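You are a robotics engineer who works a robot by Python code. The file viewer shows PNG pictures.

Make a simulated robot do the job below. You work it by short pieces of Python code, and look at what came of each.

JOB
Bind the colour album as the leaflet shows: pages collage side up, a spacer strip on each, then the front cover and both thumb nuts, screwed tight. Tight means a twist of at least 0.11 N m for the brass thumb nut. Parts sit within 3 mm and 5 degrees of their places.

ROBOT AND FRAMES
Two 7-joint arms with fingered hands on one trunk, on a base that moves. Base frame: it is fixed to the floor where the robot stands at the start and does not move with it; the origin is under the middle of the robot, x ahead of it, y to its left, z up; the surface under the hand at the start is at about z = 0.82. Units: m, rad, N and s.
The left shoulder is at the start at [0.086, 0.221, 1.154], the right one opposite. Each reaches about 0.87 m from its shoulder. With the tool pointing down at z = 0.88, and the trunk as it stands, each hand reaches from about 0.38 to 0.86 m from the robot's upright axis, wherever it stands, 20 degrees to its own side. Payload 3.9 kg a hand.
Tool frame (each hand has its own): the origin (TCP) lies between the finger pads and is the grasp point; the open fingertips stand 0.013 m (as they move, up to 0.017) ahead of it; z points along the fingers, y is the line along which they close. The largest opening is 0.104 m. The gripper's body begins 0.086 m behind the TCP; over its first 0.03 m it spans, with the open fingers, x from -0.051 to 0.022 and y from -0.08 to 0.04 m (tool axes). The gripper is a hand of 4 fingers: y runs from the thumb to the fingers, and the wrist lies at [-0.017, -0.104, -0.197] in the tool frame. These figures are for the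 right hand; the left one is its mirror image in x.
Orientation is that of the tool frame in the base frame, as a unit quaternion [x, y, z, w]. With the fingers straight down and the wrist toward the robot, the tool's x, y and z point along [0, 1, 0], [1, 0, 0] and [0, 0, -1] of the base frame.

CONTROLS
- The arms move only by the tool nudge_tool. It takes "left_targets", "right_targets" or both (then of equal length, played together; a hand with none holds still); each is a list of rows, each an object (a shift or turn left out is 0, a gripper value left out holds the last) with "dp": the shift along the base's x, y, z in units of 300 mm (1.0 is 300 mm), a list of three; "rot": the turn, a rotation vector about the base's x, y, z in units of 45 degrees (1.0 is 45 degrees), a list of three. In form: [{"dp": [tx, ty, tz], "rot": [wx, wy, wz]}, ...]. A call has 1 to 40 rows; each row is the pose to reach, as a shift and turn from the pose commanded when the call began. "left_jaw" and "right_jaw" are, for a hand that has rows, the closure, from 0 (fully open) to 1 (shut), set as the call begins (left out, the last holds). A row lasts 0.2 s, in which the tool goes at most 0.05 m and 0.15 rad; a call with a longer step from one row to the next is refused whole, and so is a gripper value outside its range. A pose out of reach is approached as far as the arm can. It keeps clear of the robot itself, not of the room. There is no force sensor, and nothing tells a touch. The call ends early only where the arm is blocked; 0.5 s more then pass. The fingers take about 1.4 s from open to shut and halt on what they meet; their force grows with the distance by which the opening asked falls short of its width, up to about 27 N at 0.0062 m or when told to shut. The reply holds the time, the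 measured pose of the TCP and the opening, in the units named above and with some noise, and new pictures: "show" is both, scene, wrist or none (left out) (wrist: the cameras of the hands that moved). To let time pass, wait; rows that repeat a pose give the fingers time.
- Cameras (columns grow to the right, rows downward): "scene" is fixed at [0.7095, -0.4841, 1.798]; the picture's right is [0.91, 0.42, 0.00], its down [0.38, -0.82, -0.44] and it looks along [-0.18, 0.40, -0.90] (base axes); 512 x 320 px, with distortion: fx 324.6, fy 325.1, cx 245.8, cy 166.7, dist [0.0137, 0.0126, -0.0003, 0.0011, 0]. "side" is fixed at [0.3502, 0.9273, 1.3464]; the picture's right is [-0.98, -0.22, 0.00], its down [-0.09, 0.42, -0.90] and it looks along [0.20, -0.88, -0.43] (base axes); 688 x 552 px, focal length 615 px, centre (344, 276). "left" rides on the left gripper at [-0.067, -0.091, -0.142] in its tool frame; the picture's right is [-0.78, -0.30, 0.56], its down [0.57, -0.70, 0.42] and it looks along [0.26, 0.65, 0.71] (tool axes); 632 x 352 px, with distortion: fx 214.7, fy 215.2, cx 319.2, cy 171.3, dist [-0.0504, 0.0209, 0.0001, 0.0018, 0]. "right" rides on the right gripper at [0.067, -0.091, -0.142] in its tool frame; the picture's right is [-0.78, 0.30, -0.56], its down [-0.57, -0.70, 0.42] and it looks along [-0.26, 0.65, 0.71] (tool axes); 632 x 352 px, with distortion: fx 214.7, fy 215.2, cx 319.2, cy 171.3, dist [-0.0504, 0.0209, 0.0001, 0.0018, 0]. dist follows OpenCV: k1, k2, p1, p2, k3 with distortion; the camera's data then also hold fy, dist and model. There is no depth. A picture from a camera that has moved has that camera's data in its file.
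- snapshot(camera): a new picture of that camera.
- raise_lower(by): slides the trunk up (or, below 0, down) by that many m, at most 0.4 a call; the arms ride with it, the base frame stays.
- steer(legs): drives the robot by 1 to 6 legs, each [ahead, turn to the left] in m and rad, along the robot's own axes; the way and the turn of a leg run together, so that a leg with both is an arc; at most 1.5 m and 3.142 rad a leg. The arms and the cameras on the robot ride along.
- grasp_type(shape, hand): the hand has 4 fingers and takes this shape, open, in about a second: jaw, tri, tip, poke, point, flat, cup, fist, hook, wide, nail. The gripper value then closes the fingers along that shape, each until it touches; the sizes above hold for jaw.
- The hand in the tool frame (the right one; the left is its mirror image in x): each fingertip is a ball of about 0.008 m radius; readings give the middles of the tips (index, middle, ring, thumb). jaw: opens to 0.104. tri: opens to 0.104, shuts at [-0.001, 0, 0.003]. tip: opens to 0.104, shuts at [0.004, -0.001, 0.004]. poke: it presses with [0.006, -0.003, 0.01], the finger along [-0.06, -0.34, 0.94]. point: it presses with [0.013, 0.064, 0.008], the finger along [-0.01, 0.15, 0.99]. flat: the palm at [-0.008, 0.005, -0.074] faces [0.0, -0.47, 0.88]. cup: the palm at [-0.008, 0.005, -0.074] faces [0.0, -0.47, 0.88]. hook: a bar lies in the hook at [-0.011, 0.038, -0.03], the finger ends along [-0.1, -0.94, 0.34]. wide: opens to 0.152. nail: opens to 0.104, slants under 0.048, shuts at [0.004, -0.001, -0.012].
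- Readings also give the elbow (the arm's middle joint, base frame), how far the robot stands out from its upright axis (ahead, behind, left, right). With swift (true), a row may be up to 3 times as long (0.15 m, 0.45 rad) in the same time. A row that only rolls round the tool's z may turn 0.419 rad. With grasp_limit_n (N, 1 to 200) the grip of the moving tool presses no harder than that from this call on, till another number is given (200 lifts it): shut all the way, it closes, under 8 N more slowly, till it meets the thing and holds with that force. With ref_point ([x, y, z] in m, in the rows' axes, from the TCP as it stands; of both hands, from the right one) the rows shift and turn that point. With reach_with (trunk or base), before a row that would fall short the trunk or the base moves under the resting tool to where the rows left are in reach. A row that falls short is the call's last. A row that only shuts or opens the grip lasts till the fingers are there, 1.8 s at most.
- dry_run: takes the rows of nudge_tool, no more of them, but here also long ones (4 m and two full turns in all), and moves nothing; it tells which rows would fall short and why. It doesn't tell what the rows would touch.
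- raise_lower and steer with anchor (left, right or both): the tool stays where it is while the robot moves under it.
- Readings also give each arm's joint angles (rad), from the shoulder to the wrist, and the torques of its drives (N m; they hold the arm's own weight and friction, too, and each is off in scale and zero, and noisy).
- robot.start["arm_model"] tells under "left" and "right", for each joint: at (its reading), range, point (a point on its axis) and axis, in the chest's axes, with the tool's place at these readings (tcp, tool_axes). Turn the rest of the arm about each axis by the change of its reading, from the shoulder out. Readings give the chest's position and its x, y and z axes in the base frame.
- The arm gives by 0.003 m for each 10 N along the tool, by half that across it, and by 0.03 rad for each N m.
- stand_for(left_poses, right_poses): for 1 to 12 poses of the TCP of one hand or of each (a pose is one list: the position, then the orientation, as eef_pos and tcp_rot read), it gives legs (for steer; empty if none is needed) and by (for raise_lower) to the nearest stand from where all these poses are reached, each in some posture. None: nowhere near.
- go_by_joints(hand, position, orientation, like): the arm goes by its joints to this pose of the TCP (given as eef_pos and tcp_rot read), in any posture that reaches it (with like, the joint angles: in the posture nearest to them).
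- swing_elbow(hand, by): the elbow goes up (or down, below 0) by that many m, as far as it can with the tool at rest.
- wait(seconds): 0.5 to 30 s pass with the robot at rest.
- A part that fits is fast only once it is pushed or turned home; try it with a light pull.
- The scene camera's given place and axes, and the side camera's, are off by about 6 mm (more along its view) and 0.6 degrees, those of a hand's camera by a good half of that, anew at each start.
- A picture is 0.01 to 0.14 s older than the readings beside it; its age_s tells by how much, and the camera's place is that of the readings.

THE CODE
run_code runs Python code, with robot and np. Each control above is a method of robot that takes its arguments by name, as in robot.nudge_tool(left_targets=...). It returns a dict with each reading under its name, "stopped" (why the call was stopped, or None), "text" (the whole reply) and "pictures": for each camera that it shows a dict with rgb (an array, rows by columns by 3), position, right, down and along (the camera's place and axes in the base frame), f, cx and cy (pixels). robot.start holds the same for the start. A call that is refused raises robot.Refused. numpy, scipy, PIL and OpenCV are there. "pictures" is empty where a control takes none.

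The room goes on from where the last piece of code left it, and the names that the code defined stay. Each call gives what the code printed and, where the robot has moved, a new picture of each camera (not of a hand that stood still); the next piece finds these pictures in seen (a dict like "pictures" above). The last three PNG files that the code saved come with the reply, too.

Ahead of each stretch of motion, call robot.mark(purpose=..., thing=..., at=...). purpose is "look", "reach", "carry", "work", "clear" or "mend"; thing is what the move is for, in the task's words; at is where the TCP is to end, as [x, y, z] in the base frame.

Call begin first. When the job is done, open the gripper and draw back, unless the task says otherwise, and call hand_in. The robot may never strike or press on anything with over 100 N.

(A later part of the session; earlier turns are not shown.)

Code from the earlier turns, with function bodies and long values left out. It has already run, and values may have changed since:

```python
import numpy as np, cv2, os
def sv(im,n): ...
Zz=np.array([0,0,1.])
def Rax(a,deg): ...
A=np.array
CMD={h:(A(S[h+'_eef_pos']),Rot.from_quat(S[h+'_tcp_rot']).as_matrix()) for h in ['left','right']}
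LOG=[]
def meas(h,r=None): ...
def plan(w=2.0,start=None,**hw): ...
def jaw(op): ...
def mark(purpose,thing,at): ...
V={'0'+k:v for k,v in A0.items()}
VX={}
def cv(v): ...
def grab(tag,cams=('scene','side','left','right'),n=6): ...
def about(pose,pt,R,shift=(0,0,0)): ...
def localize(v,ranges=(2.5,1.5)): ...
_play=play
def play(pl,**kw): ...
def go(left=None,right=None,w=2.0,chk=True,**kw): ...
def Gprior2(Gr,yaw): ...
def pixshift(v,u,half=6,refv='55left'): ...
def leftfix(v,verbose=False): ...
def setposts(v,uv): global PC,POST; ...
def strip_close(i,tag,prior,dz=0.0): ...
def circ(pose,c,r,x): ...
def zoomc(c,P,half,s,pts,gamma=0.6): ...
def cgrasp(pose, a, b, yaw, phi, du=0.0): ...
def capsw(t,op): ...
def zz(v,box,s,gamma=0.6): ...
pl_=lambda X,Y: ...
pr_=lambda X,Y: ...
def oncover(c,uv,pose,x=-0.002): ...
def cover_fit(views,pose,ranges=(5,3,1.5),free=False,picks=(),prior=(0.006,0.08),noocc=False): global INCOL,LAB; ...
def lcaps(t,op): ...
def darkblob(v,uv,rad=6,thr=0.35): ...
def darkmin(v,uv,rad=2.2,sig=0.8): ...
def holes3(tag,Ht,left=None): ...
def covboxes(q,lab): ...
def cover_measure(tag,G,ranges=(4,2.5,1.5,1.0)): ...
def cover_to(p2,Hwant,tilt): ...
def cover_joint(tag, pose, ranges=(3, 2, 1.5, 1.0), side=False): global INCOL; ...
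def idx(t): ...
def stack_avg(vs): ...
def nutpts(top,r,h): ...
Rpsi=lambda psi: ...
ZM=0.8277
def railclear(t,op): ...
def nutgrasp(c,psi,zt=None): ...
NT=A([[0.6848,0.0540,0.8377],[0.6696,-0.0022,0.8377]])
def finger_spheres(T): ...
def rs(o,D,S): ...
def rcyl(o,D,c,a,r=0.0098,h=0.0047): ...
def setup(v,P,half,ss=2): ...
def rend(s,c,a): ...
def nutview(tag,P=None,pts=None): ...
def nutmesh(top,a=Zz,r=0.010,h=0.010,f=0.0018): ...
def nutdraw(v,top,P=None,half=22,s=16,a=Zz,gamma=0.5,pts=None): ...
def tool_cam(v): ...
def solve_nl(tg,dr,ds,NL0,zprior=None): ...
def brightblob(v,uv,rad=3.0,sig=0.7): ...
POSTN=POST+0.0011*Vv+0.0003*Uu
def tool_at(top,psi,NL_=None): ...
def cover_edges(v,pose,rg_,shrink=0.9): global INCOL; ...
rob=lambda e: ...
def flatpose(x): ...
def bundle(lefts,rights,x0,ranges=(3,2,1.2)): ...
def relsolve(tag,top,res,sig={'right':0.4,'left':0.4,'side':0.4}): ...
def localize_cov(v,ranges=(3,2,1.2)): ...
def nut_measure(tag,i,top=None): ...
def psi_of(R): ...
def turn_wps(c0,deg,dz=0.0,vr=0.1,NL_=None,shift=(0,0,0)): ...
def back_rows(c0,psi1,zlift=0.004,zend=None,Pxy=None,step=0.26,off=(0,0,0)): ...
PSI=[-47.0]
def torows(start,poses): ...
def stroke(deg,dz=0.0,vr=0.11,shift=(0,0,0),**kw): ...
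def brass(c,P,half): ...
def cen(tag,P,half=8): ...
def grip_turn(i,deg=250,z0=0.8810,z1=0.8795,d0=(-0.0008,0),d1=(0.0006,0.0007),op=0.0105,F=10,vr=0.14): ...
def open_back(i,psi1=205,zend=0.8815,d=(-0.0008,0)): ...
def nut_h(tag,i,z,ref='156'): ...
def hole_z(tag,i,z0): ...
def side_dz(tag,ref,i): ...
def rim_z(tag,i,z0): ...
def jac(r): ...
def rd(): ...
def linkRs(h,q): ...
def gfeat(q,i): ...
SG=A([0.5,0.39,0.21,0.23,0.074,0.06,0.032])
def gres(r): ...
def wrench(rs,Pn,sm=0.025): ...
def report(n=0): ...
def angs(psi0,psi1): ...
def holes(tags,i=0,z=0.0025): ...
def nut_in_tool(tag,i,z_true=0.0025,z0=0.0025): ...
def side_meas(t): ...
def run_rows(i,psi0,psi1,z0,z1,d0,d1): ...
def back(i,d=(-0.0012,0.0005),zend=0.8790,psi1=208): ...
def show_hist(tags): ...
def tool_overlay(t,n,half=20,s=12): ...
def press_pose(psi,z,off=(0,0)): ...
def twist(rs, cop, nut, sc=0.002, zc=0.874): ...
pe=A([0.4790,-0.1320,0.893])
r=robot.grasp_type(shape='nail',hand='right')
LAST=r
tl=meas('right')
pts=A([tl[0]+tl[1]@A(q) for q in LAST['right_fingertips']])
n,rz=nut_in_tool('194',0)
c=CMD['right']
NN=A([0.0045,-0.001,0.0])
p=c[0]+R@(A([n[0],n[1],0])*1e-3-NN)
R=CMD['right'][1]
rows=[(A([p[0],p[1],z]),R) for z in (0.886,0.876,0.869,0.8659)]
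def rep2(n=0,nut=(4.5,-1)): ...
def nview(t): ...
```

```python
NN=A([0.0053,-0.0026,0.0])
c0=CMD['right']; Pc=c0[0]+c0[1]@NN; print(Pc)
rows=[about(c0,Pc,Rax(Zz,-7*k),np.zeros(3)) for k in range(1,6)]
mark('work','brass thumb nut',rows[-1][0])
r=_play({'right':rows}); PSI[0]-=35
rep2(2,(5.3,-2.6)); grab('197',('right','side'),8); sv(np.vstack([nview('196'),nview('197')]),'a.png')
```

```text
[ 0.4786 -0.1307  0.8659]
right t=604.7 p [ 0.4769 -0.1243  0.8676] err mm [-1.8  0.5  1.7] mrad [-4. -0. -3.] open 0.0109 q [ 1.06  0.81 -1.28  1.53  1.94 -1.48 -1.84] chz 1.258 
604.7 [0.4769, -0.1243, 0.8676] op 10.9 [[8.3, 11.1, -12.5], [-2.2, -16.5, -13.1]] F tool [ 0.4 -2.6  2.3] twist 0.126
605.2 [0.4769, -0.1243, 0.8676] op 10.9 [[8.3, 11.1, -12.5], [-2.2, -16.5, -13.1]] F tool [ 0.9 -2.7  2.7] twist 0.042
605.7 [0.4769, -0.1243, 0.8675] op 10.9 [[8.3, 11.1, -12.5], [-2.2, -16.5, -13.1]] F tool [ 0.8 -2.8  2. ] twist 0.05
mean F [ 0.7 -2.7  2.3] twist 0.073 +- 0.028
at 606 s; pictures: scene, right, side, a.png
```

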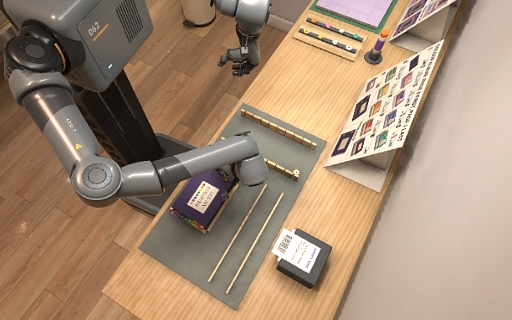

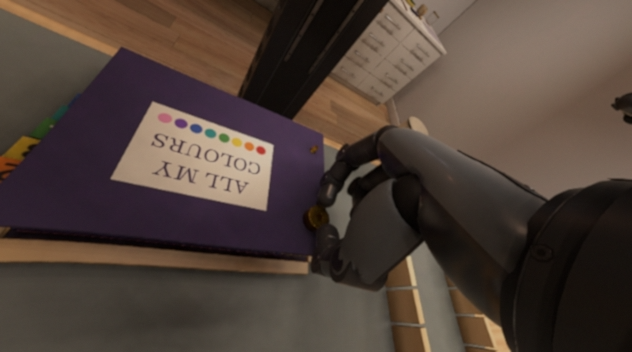

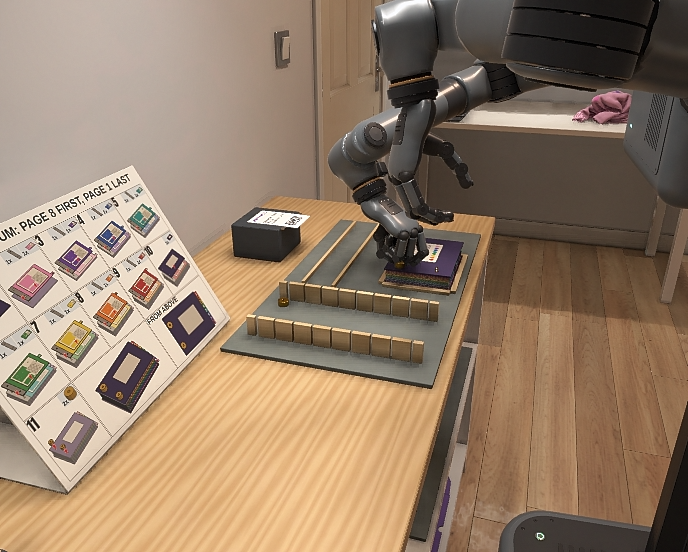

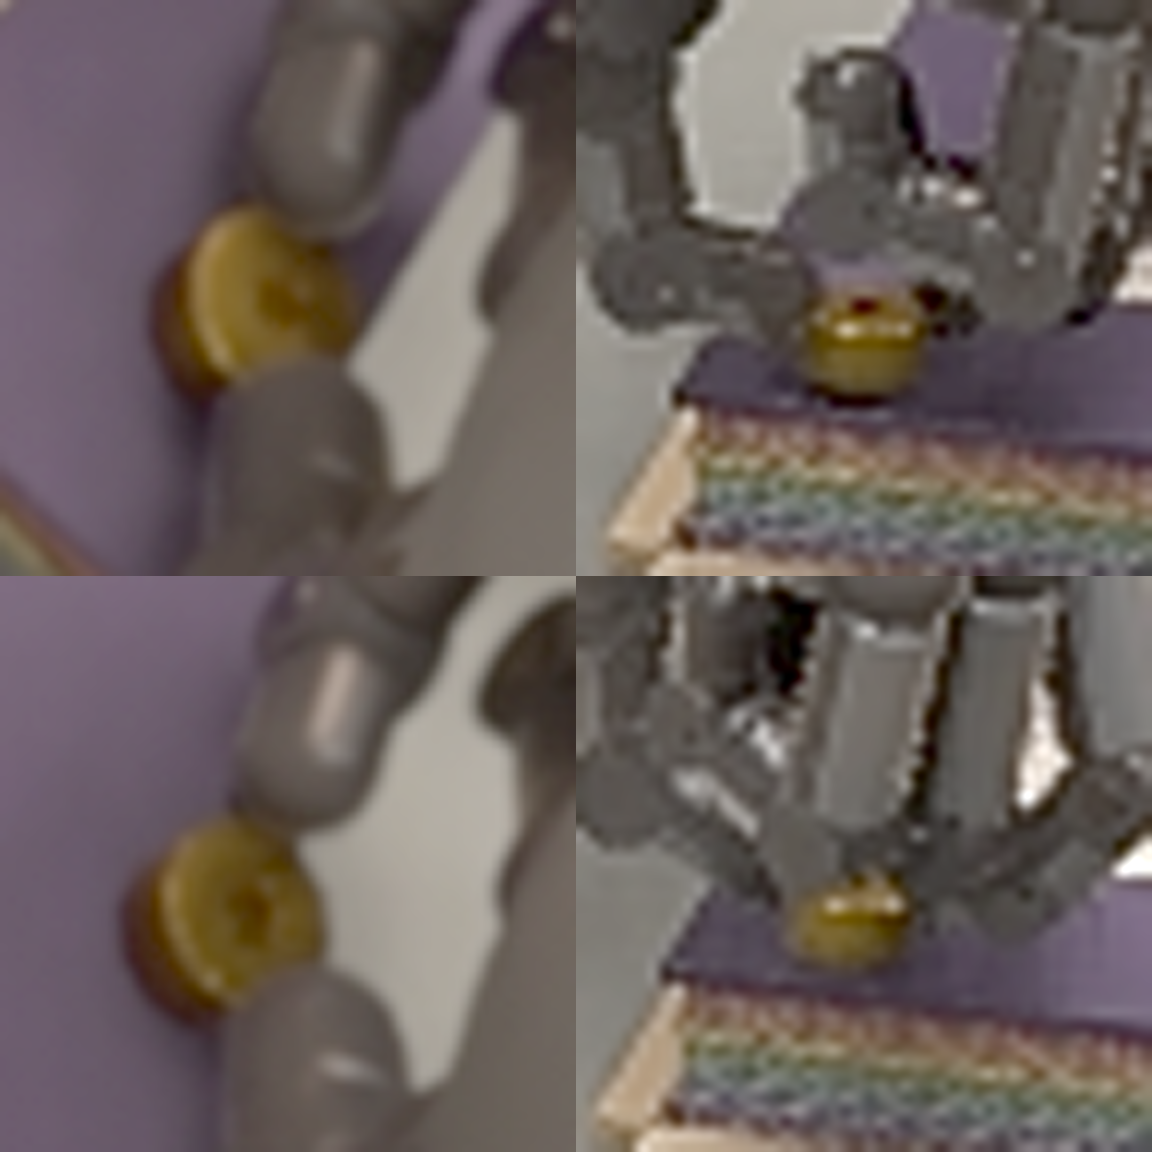

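```python
m=meas('right'); c0=CMD['right']; Pc=m[0]+m[1]@A([0.0066,-0.0050,0]); print(Pc)
rows=[about(c0,Pc,Rax(Zz,-6.25*k),A([0,0,-0.0012])*k/4) for k in range(1,5)]
mark('work','brass thumb nut',rows[-1][0])
r=_play({'right':rows}); PSI[0]-=25
rep2(2,(6.6,-5)); grab('198',('right','side'),8); sv(np.vstack([nview('197'),nview('198')]),'a.png')
```

```text
[ 0.4783 -0.1325  0.8676]
right t=606.9 p [ 0.4823 -0.1231  0.8655] err mm [0.4 2.6 0.8] mrad [-1. -3. -3.] open 0.0103 q [ 1.    0.94 -1.24  1.64  1.97 -1.23 -1.52] chz 1.257 
606.9 [0.4823, -0.1231, 0.8655] op 10.3 [[8.5, 10.1, -12.7], [-2.4, -15.7, -14.9]] F tool [ 4.5 -3.7  3.5] twist 0.099
607.4 [0.4823, -0.1231, 0.8655] op 10.2 [[8.1, 9.9, -12.3], [-2.4, -15.7, -14.9]] F tool [ 4.6 -3.2  4. ] twist 0.112
608.0 [0.4822, -0.1231, 0.8655] op 10.2 [[8.1, 9.9, -12.3], [-2.4, -15.7, -14.9]] F tool [ 4.8 -3.6  3.6] twist 0.105
mean F [ 4.6 -3.5  3.7] twist 0.107 +- 0.028
at 608 s; pictures: scene, right, side, a.png
```

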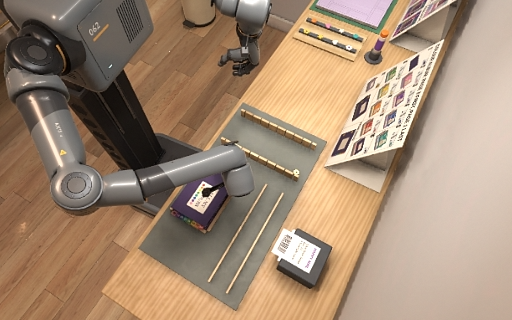

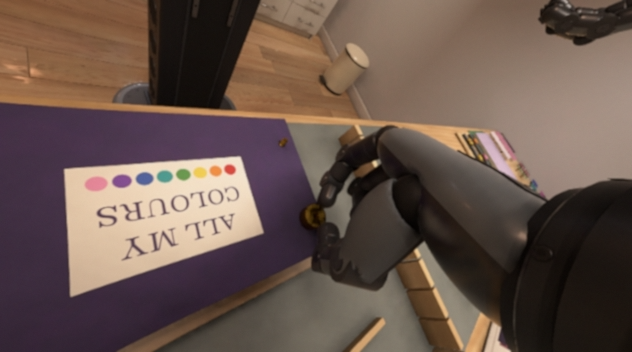

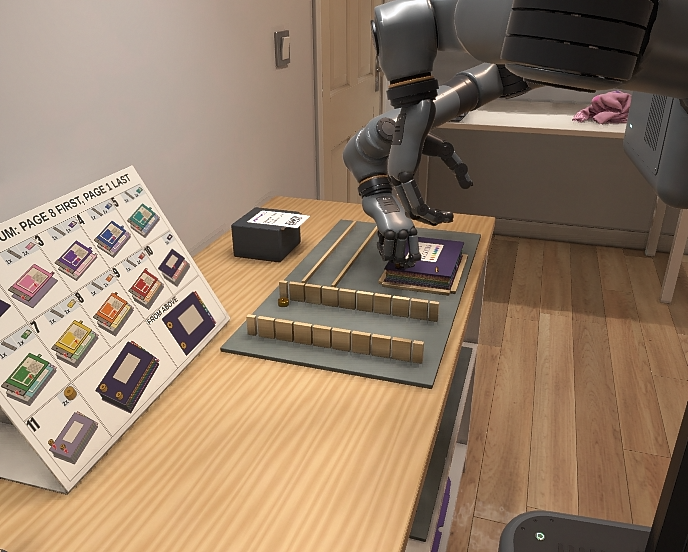

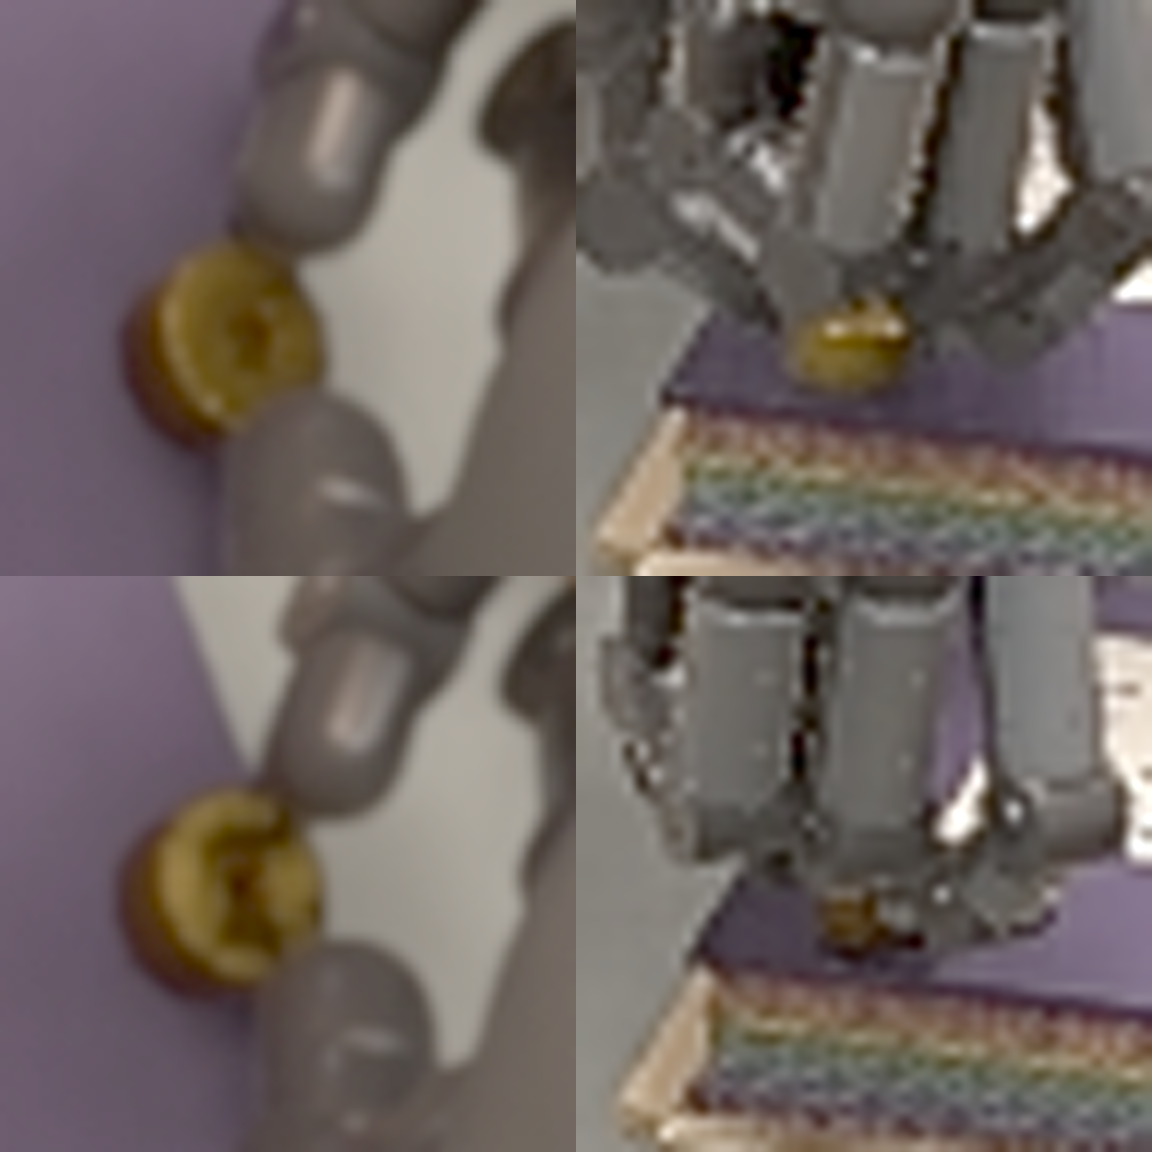

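```python
loaded=[LAST]+[robot.wait(seconds=0.5) for k in range(3)]
c0=CMD['right']; c1=(c0[0]+c0[1]@A([0.004,-0.002,0]),c0[1])
mark('clear','brass thumb nut',c1[0])
r=_play({'right':[c0,c1]},rjaw=jaw(0.036))
free=[LAST]+[robot.wait(seconds=0.5) for k in range(4)]
print(LAST['right_fingertips'])
def diffw(loaded,free,nut,sm=0.02):
    e=np.mean([gres(r) for r in loaded],0)-np.mean([gres(r) for r in free],0); p,R,P,J=jac(loaded[-1]); Pn=p+R@A(nut)*1e-3
    Jn=np.r_[np.cross(J[3:].T,Pn-P).T,J[3:]]; sg=np.sqrt(SG**2*(1/len(loaded)+1/len(free))+(0.05*e)**2)
    Aw=np.r_[Jn.T/sg[:,None],np.diag([1/30,1/30,1/30,1/sm,1/sm,1/2])]; C=np.linalg.inv(Aw.T@Aw); x=C@Aw.T@np.r_[e/sg,np.zeros(6)]
    return e.round(3),(R.T@x[:3]).round(1),(R.T@x[3:]).round(3),np.sqrt(C[5,5]).round(3)
print(*diffw(loaded,free,(10.9,-6.3,-6),0.04))
for rs in (loaded,free):
    m=meas('right',loaded[-1]); x,s=wrench(rs,m[0]+m[1]@A([0.0109,-0.0063,-0.006])); print((m[1].T@x[:3]).round(1),-x[5].round(3))
grab('199',('right','side'),8); sv(nview('199'),'a.png')
```

```text
right t=611.1 p [ 0.4803 -0.1298  0.8633] err mm [ 0.3 -0.1 -1.4] mrad [ 1. -2. -8.] open 0.0368 q [ 0.99  0.95 -1.24  1.65  1.97 -1.23 -1.53] chz 1.2572 
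[[0.0095, 0.0247, -0.0115], [-0.0117, -0.0034, -0.0464], [-0.0305, -0.0071, -0.0544], [0.0016, -0.0277, -0.0126]]
[-2.983  2.867 -2.386 -1.285 -0.807 -0.872  0.12 ] [ 4.4 -3.5  3.5] [ 0.016 -0.006  0.118] 0.034
[ 4.6 -3.6  3.5] 0.117
[ 0.2 -0.1 -0. ] -0.005
at 613 s; pictures: scene, right, side, a.png
```

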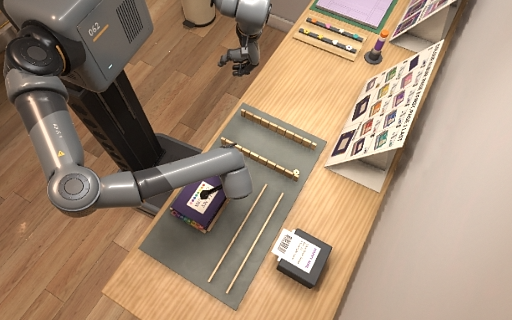

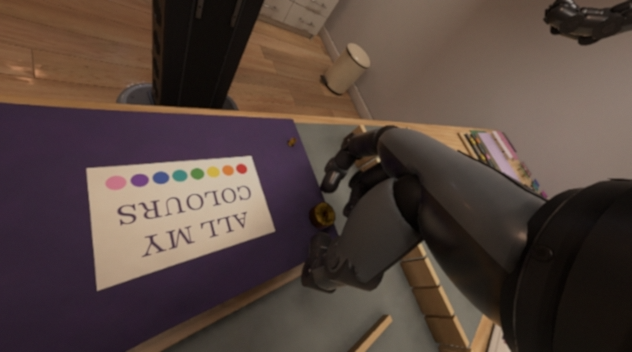

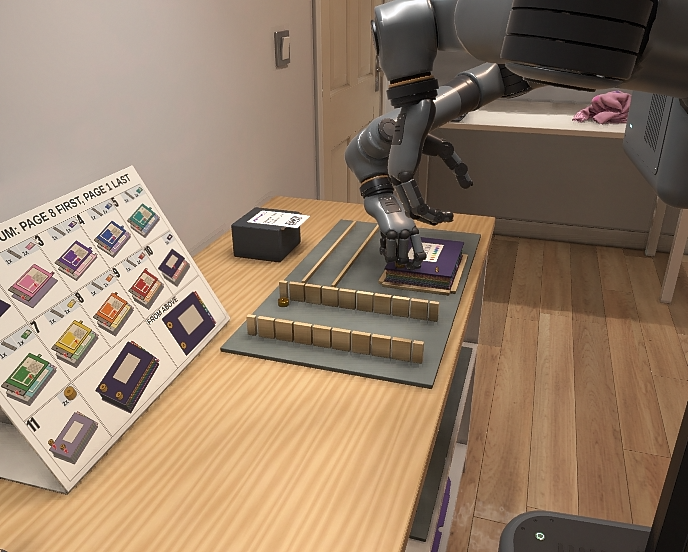

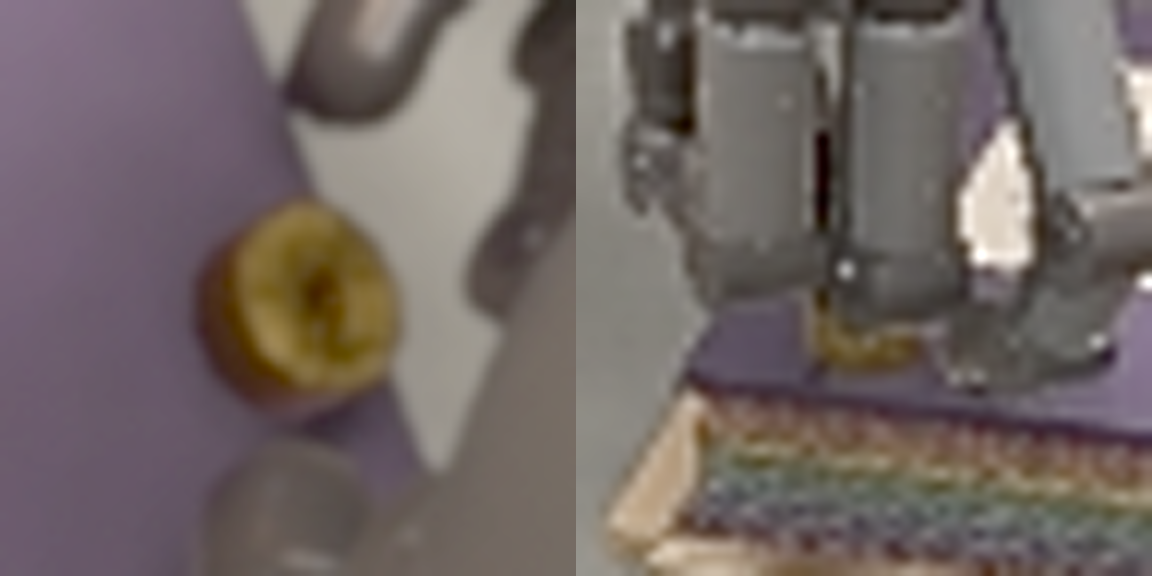

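```python
def nail_overlay(t,n,half=30,s=10):
    v=t+'right'; VX.setdefault(v,np.zeros(6)); tl=tool_cam(v); top=tl[0]+tl[1]@A(n)*1e-3
    return nutdraw(v,top,P=tl[0]+tl[1]@A([0.0045,-0.001,-0.008]),half=half,s=s)
print(V['199right']['tool'][0],CMD['right'][0])
sv(np.hstack([nail_overlay('196',(5.5,-2.8,-7)),nail_overlay('198',(10.9,-6.3,-7.5)),nail_overlay('199',(3,-3,-9.8))]),'a.png')
```

```text
[ 0.4803 -0.1298  0.8633] [ 0.48   -0.1297  0.8647]
at 613 s; pictures: a.png
```

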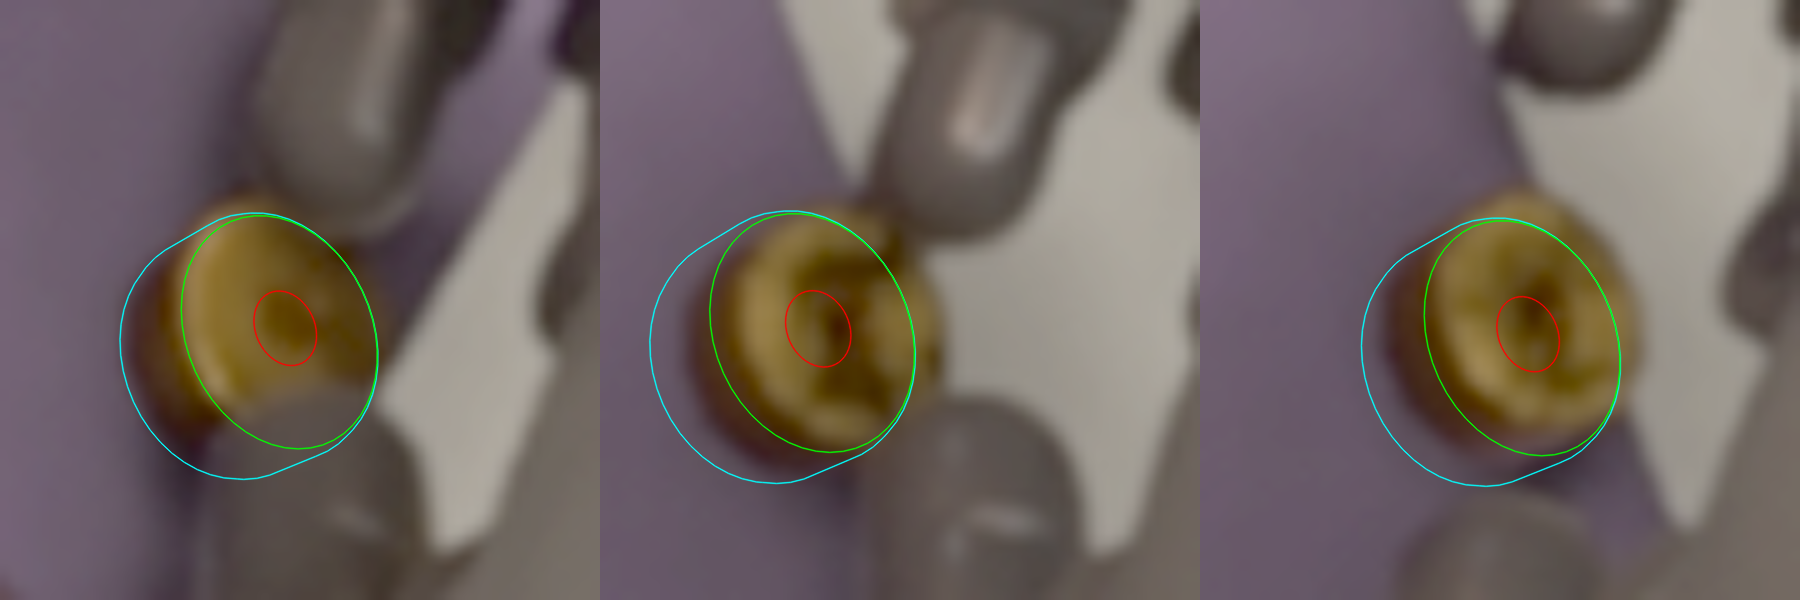

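```python
c0=CMD['right']; c0=(c0[0]+c0[1]@A([0,0.0012,0.0005]),c0[1]); Pc=c0[0]+c0[1]@A([0.002,-0.0015,0])
rows=[c0]*3
for k in range(1,7):
    q=about(c0,Pc,Rax(Zz,-7*k),np.zeros(3)); rows.append((q[0]+q[1]@A([0.0015,0,0])*k/6,q[1]))
mark('work','brass thumb nut',rows[-1][0])
r=_play({'right':rows},rjaw=jaw(0.003),grasp_limit_n=16); PSI[0]-=42
rep2(3,(3,-2)); grab('200',('right','side'),8); sv(np.hstack([nail_overlay('200',(3,-2,-9)),cv2.resize(nview('200')[:,576:],(600,600))]),'a.png')
```

```text
right t=615.4 p [ 0.478  -0.1306  0.8645] err mm [-1.2 -0.8  0.3] mrad [ 2. -2. -0.] open 0.0113 q [ 0.93  1.19 -1.33  1.96  1.73 -0.68 -0.77] chz 1.2568 
615.4 [0.478, -0.1306, 0.8645] op 11.3 [[7.7, 11.4, -11.8], [-2.4, -17.1, -14.1]] F tool [-0.4 -0.3 -0.9] twist 0.064
615.9 [0.4781, -0.1306, 0.8647] op 10.6 [[7.7, 12.0, -10.9], [-2.4, -17.1, -14.1]] F tool [-0.5 -0.  -0.1] twist 0.074
616.4 [0.4782, -0.1306, 0.8648] op 10.7 [[7.7, 12.0, -10.9], [-2.0, -17.1, -13.4]] F tool [-0.6  0.6  1.6] twist 0.108
616.9 [0.4782, -0.1306, 0.8648] op 10.8 [[7.7, 12.0, -10.9], [-2.0, -17.1, -13.4]] F tool [-0.2  0.6  0.9] twist 0.141
mean F [-0.4  0.2  0.4] twist 0.095 +- 0.029
at 617 s; pictures: scene, right, side, a.png
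```

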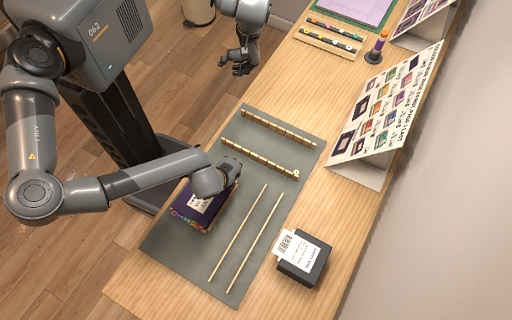

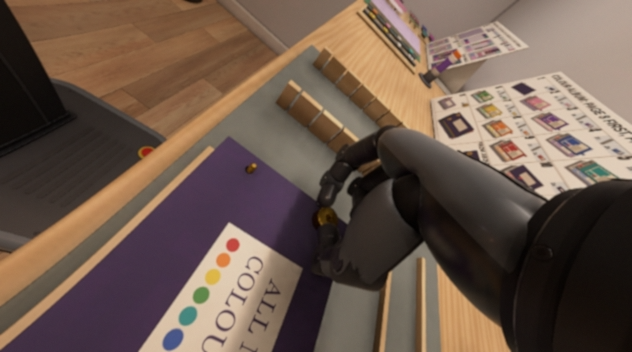

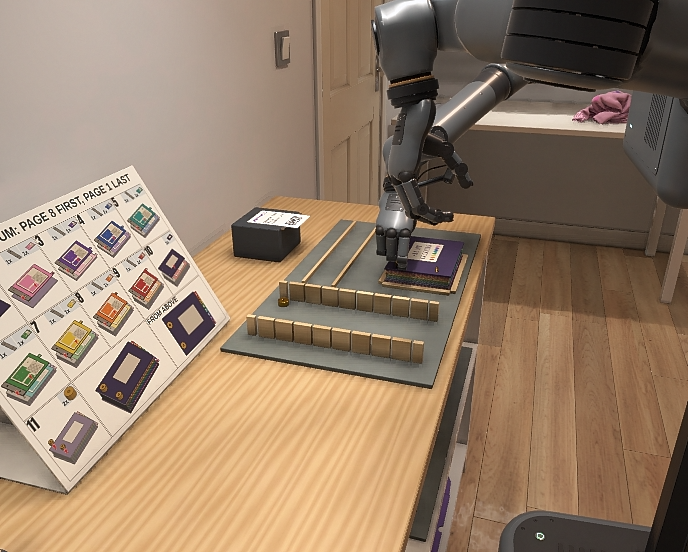

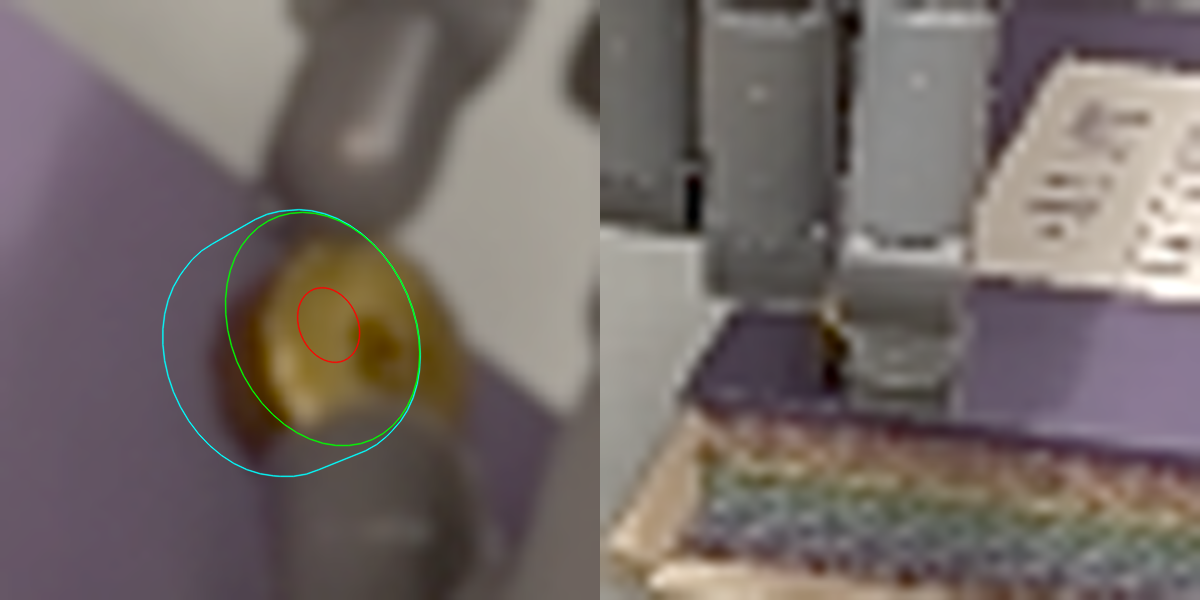

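```python
c0=CMD['right']; Pc=c0[0]+c0[1]@A([-0.0008,-0.0014,0])
rows=[about(c0,Pc,Rax(Zz,-5*k),A([0.0006,0.0002,0])*k/10) for k in range(1,11)]
mark('work','brass thumb nut',rows[-1][0])
r=_play({'right':rows}); PSI[0]-=50
rep2(3,(0,-1.5)); grab('201',('right','side'),8); sv(np.hstack([nail_overlay('201',(0,-1.5,-9)),cv2.resize(nview('201')[:,576:],(600,600))]),'a.png')
```

```text
right t=619.4 p [ 0.4771 -0.1281  0.8618] err mm [-4.   1.4 -2.4] mrad [-1.  3. -2.] open 0.01 q [ 0.52  1.17 -1.16  2.16  0.48 -0.74  0.77] chz 1.2574 
619.4 [0.4771, -0.1281, 0.8618] op 10.0 [[8.0, 9.6, -12.3], [0.1, -16.3, -14.0]] F tool [-4.9  4.1 -1.3] twist -0.019
619.9 [0.4773, -0.1282, 0.8619] op 10.0 [[8.0, 9.6, -12.3], [0.1, -16.3, -14.0]] F tool [-5.4  5.5  0.2] twist 0.034
620.4 [0.4772, -0.1282, 0.8619] op 10.0 [[8.0, 9.6, -12.3], [0.1, -16.3, -14.0]] F tool [-4.8  4.6 -0.4] twist -0.01
620.9 [0.4772, -0.1282, 0.8619] op 10.0 [[8.0, 9.6, -12.3], [0.1, -16.3, -14.0]] F tool [-4.9  5.1 -0.1] twist 0.027
mean F [-5.   4.9 -0.4] twist 0.01 +- 0.028
at 621 s; pictures: scene, right, side, a.png
```

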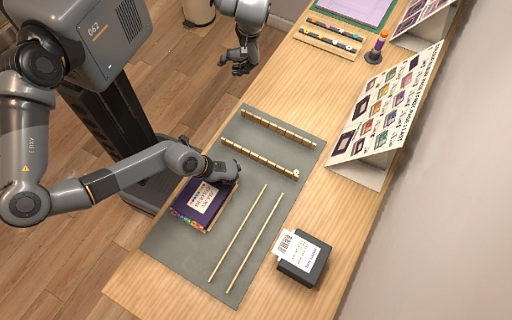

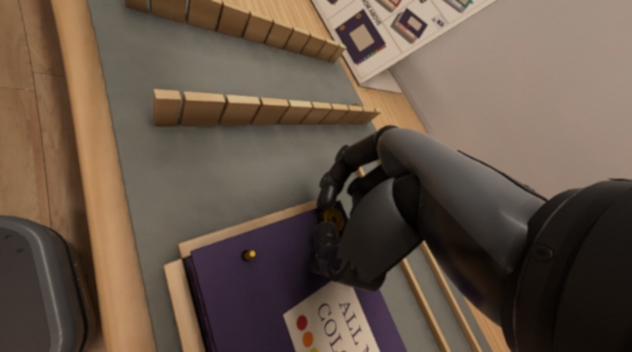

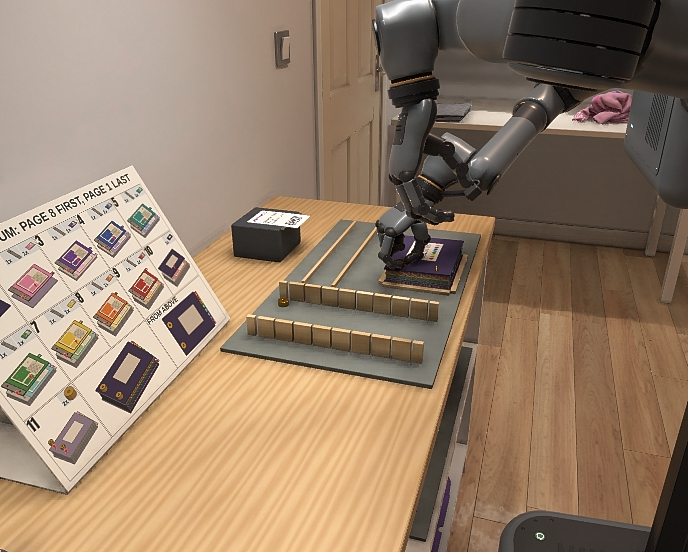

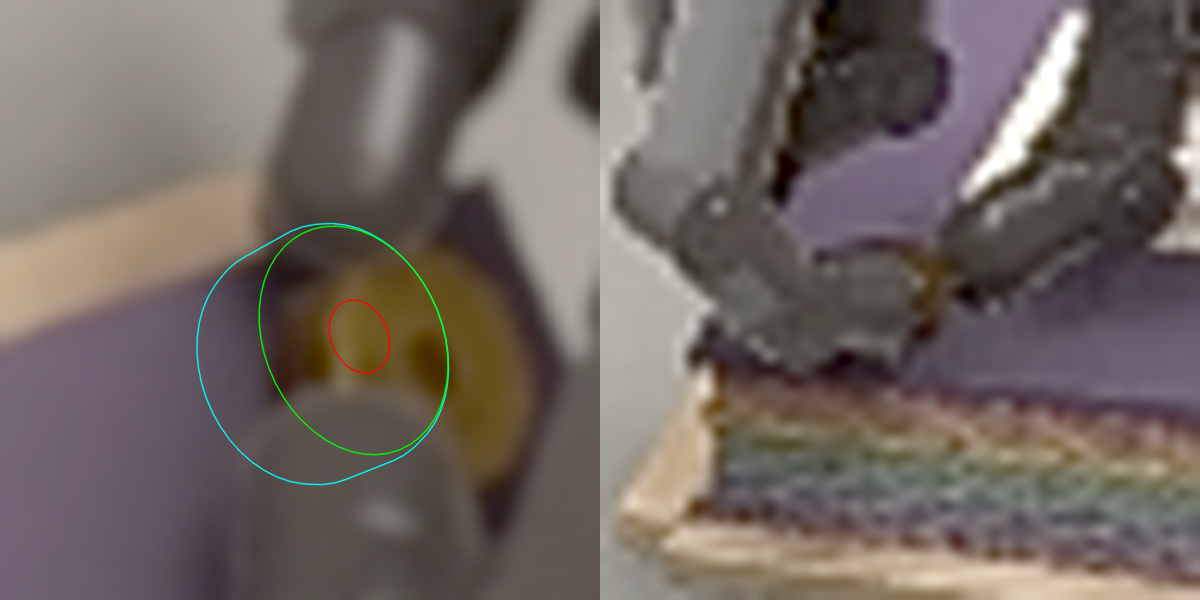

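```python
c0=CMD['right']; c1=(c0[0]+c0[1]@A([-0.002,0,0])+0.002*Zz,c0[1]); c2=(A([0.490,-0.120,0.905]),Rpsi(30))
mark('clear','brass thumb nut',c2[0])
r=_play({'right':[c0,c1,(c1[0]+0.012*Zz,c1[1]),(c1[0]+0.028*Zz+A([0.003,0.002,0]),Rpsi(34)),c2]},rjaw=jaw(0.040),grasp_limit_n=8); PSI[0]=30
grab('202',('right','side','left','scene'),10)
for psi in (0,3,5,8):
    for dx in (0,0.002):
        g=nutgrasp(NT[1],psi,0.8428); g=(g[0]+g[1]@A([dx,0,0]),g[1]); print(psi,dx,g[0].round(4),railclear(g,0.028),railclear(g,0.012))
print(localize_cov('202right'))
top=A([NT[1][0],NT[1][1],ZM+0.010])
sv(np.hstack([nutdraw('202right',POSTN[0]+0.0025*Zz,half=30,s=10),nutdraw('202side',POSTN[0]+0.0025*Zz,half=15,s=20),nutdraw('202side',top,half=15,s=20)]),'a.png')
```

```text
right t=622.9 p [ 0.4902 -0.1206  0.9061] err mm [ 0.2 -0.6  1.1] mrad [-1. -2. -2.] open 0.0404 q [ 0.58  1.18 -1.12  2.22  0.5  -0.88  0.88] chz 1.2579 
0 0 [ 0.6681 -0.0012  0.8428] (1.9, 40.8) (-0.6, 45.7)
0 0.002 [0.6681 0.0008 0.8428] (3.5, 40.8) (1.4, 45.7)
3 0 [ 0.668  -0.0013  0.8428] (3.1, 40.4) (0.1, 45.3)
3 0.002 [0.6679 0.0007 0.8428] (4.6, 40.5) (2.1, 45.4)
5 0 [ 0.668  -0.0013  0.8428] (3.8, 40.2) (0.6, 45.1)
5 0.002 [0.6678 0.0007 0.8428] (5.4, 40.4) (2.6, 45.3)
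8 0 [ 0.668  -0.0014  0.8428] (3.2, 40.0) (1.4, 44.9)
8 0.002 [0.6677 0.0006 0.8428] (5.1, 40.2) (3.3, 45.1)
(117, 0.08, [1.7, -0.0, -0.7, 0.8, -2.5, -3.1])
at 623 s; pictures: scene, right, side, a.png
```

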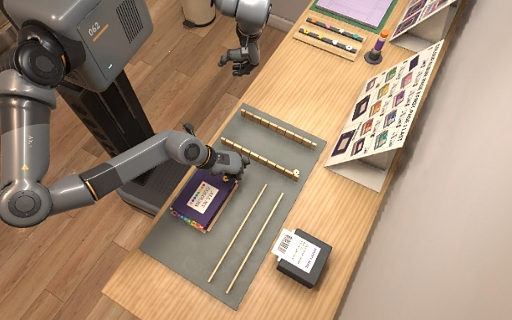

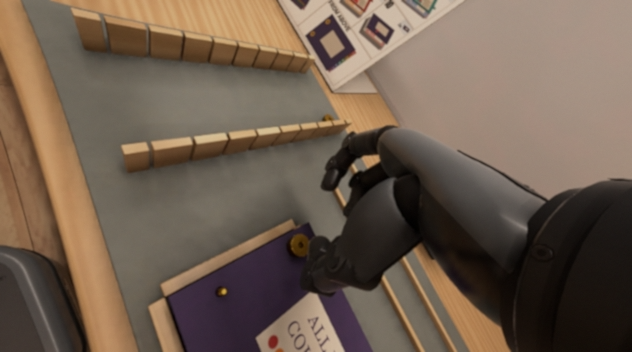

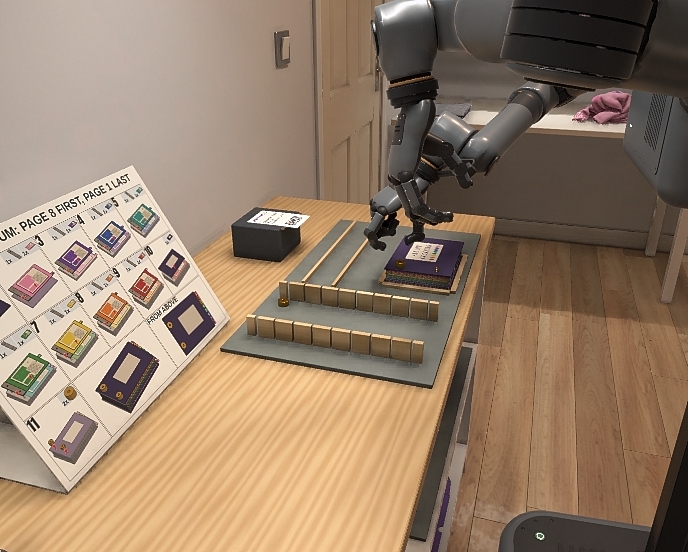

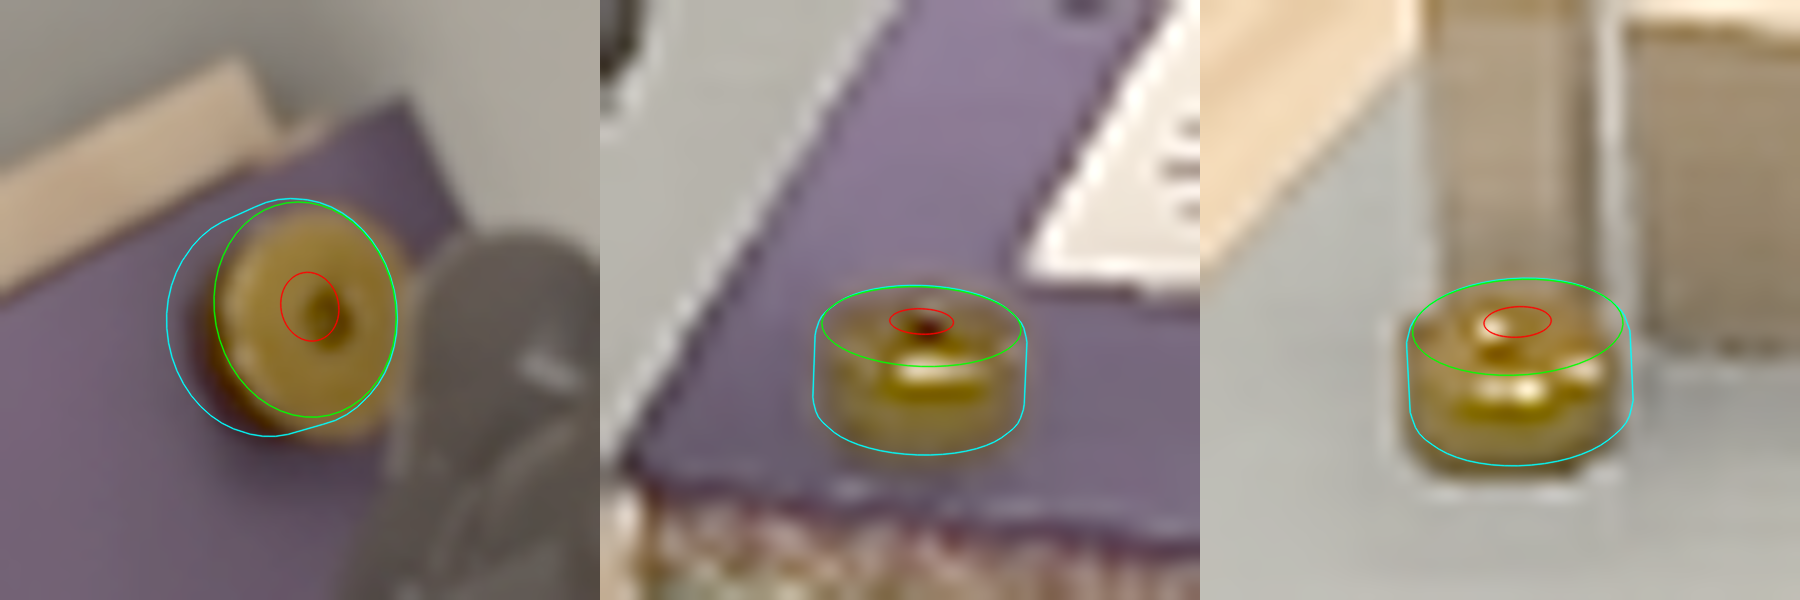

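```python
g=nutgrasp(NT[1],6,0.8428); g=(g[0]+g[1]@A([0.002,0,0]),g[1]); G1=g
mark('reach','brass thumb nut',g[0])
r=robot.grasp_type(shape='tri',hand='right'); LAST=r; LOG.append(r)
wp=[(A([0.60,-0.045,0.905]),Rpsi(14)),(g[0]+0.050*Zz,g[1]),(g[0]+0.020*Zz,g[1])]
pl=plan(right=wp,w=2.0); print(len(pl['right']),[railclear(t,0.03)[0] for t in pl['right'][-8:]])
go(right=wp,rjaw=jaw(0.028),grasp_limit_n=8); PSI[0]=6
grab('203',('right','side'),10); print(localize('203right'))
top=A([NT[1][0],NT[1][1],ZM+0.010]); tl=tool_cam('203right'); print('nut in tool',(tl[1].T@(top-tl[0])*1e3).round(1),LAST['right_fingertips'])
sv(np.hstack([nutdraw('203right',top,half=45,s=8),nutdraw('203side',top,P=top+0.015*Zz,half=30,s=12)]),'a.png')
```

```text
8 [83.0, 67.6, 48.9, 35.3, 29.4, 18.0, 8.7, 6.3]
right t=626.0 p [0.6657 0.0002 0.8628] err mm [-2.1 -0.4  0. ] mrad [ 0. -3. -3.] open 0.0292 q [ 0.92  0.42 -1.18  1.31  0.43 -1.04  1.14] chz 1.2583 
[ 0.0002 -0.0002  0.      0.0003  0.0002 -0.0004]
nut in tool [-2.7  3.3 25.3] [[0.0092, 0.0201, 0.0043], [-0.0113, 0.0207, 0.0023], [-0.03, -0.0069, -0.0534], [0.0003, -0.0215, 0.0025]]
at 626 s; pictures: scene, right, side, a.png
```

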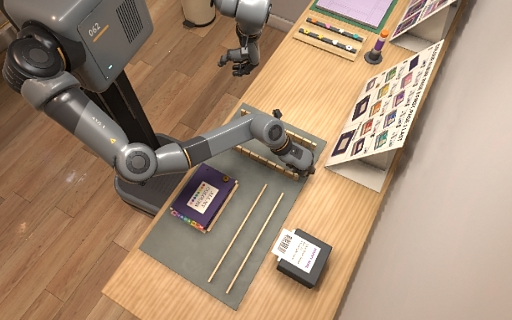

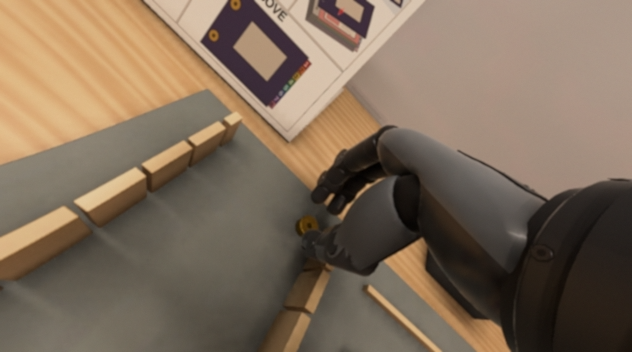

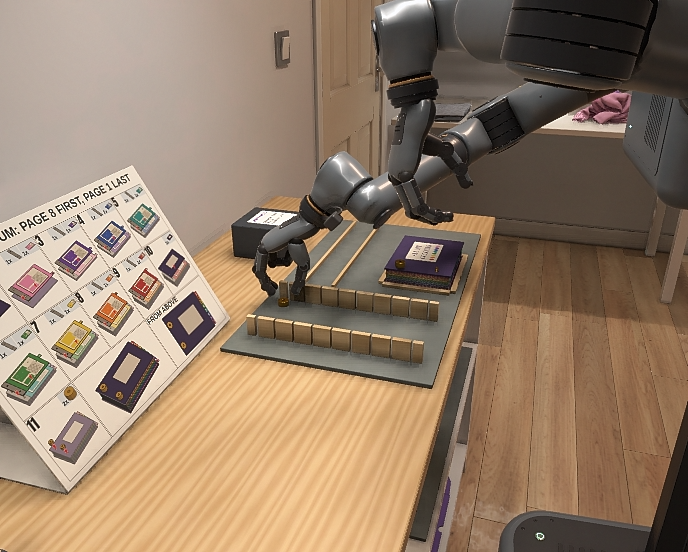

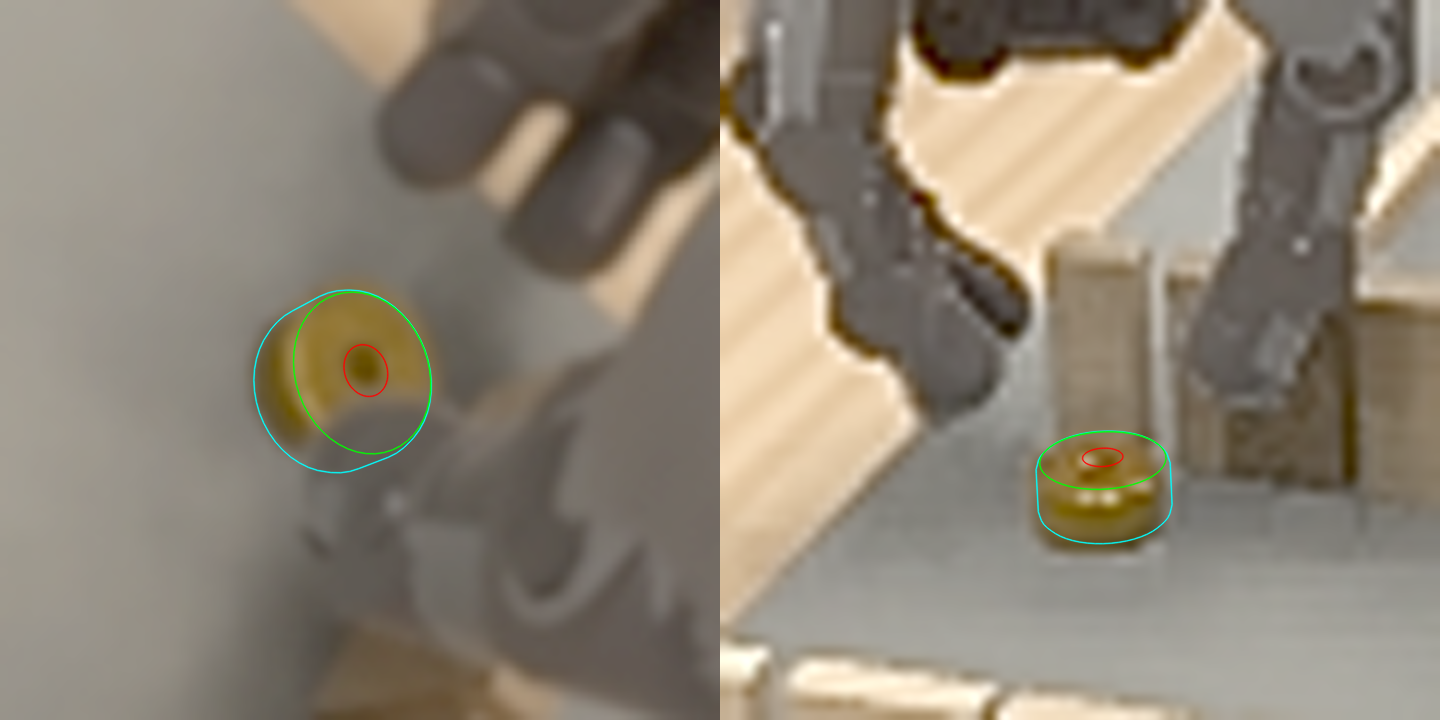

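```python
g=(G1[0]+G1[1]@A([0.0,0.0024,0])+A([0,0,0.0001]),G1[1])
mark('reach','brass thumb nut',g[0])
play({'right':[(g[0]+0.012*Zz,g[1]),(g[0]+0.005*Zz,g[1]),g]})
print(wrench(LAST,g[0])[0][:3].round(1))
play({'right':[g,g,g]},rjaw=jaw(0.0105),grasp_limit_n=8)
print(A(LAST['right_fingertips'])[[0,1,3]].tolist())
mark('carry','brass thumb nut',tool_at(POSTN[1]+0.0145*Zz,28)[0])
play({'right':[(g[0]+z*Zz+A([0,0.0005,0]),g[1]) for z in (0.006,0.013,0.021)]})
print(A(LAST['right_fingertips'])[[0,1,3]].tolist())
grab('204',('right','side'),10); print(localize('204right'))
tl=tool_cam('204right'); top=tl[0]+tl[1]@A([-0.003,0.001,0.0045])
sv(np.hstack([nutdraw('204right',top,half=22,s=16),nutdraw('204side',top,half=16,s=22)]),'a.png')
```

```text
right t=627.1 p [ 0.6692 -0.0002  0.8421] err mm [-1.  -1.1 -0.8] mrad [ 0. -3. -3.] open 0.0276 q [ 0.9   0.38 -1.2   1.23  0.41 -0.99  1.14] chz 1.2583 
[ 0.   0.7 -0.3]
right t=628.6 p [0.6692 0.0001 0.8424] err mm [-1.  -0.8 -0.5] mrad [ 0. -3. -1.] open 0.0149 q [ 0.9   0.38 -1.2   1.23  0.41 -0.99  1.14] chz 1.2583 
[[0.0087, 0.0139, 0.0033], [-0.0108, 0.0146, 0.0031], [-0.0006, -0.0134, 0.0029]]
right t=629.8 p [0.6693 0.0008 0.8625] err mm [-0.9 -0.6 -1.4] mrad [-3. -3. -4.] open 0.0141 q [ 0.93  0.41 -1.2   1.29  0.44 -1.03  1.15] chz 1.2566 
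[[0.0085, 0.0136, 0.0027], [-0.0108, 0.0146, 0.0031], [-0.0008, -0.0139, 0.0029]]
[ 0.0001 -0.0001  0.      0.0002  0.0001 -0.0005]
at 630 s; pictures: scene, right, side, a.png
```

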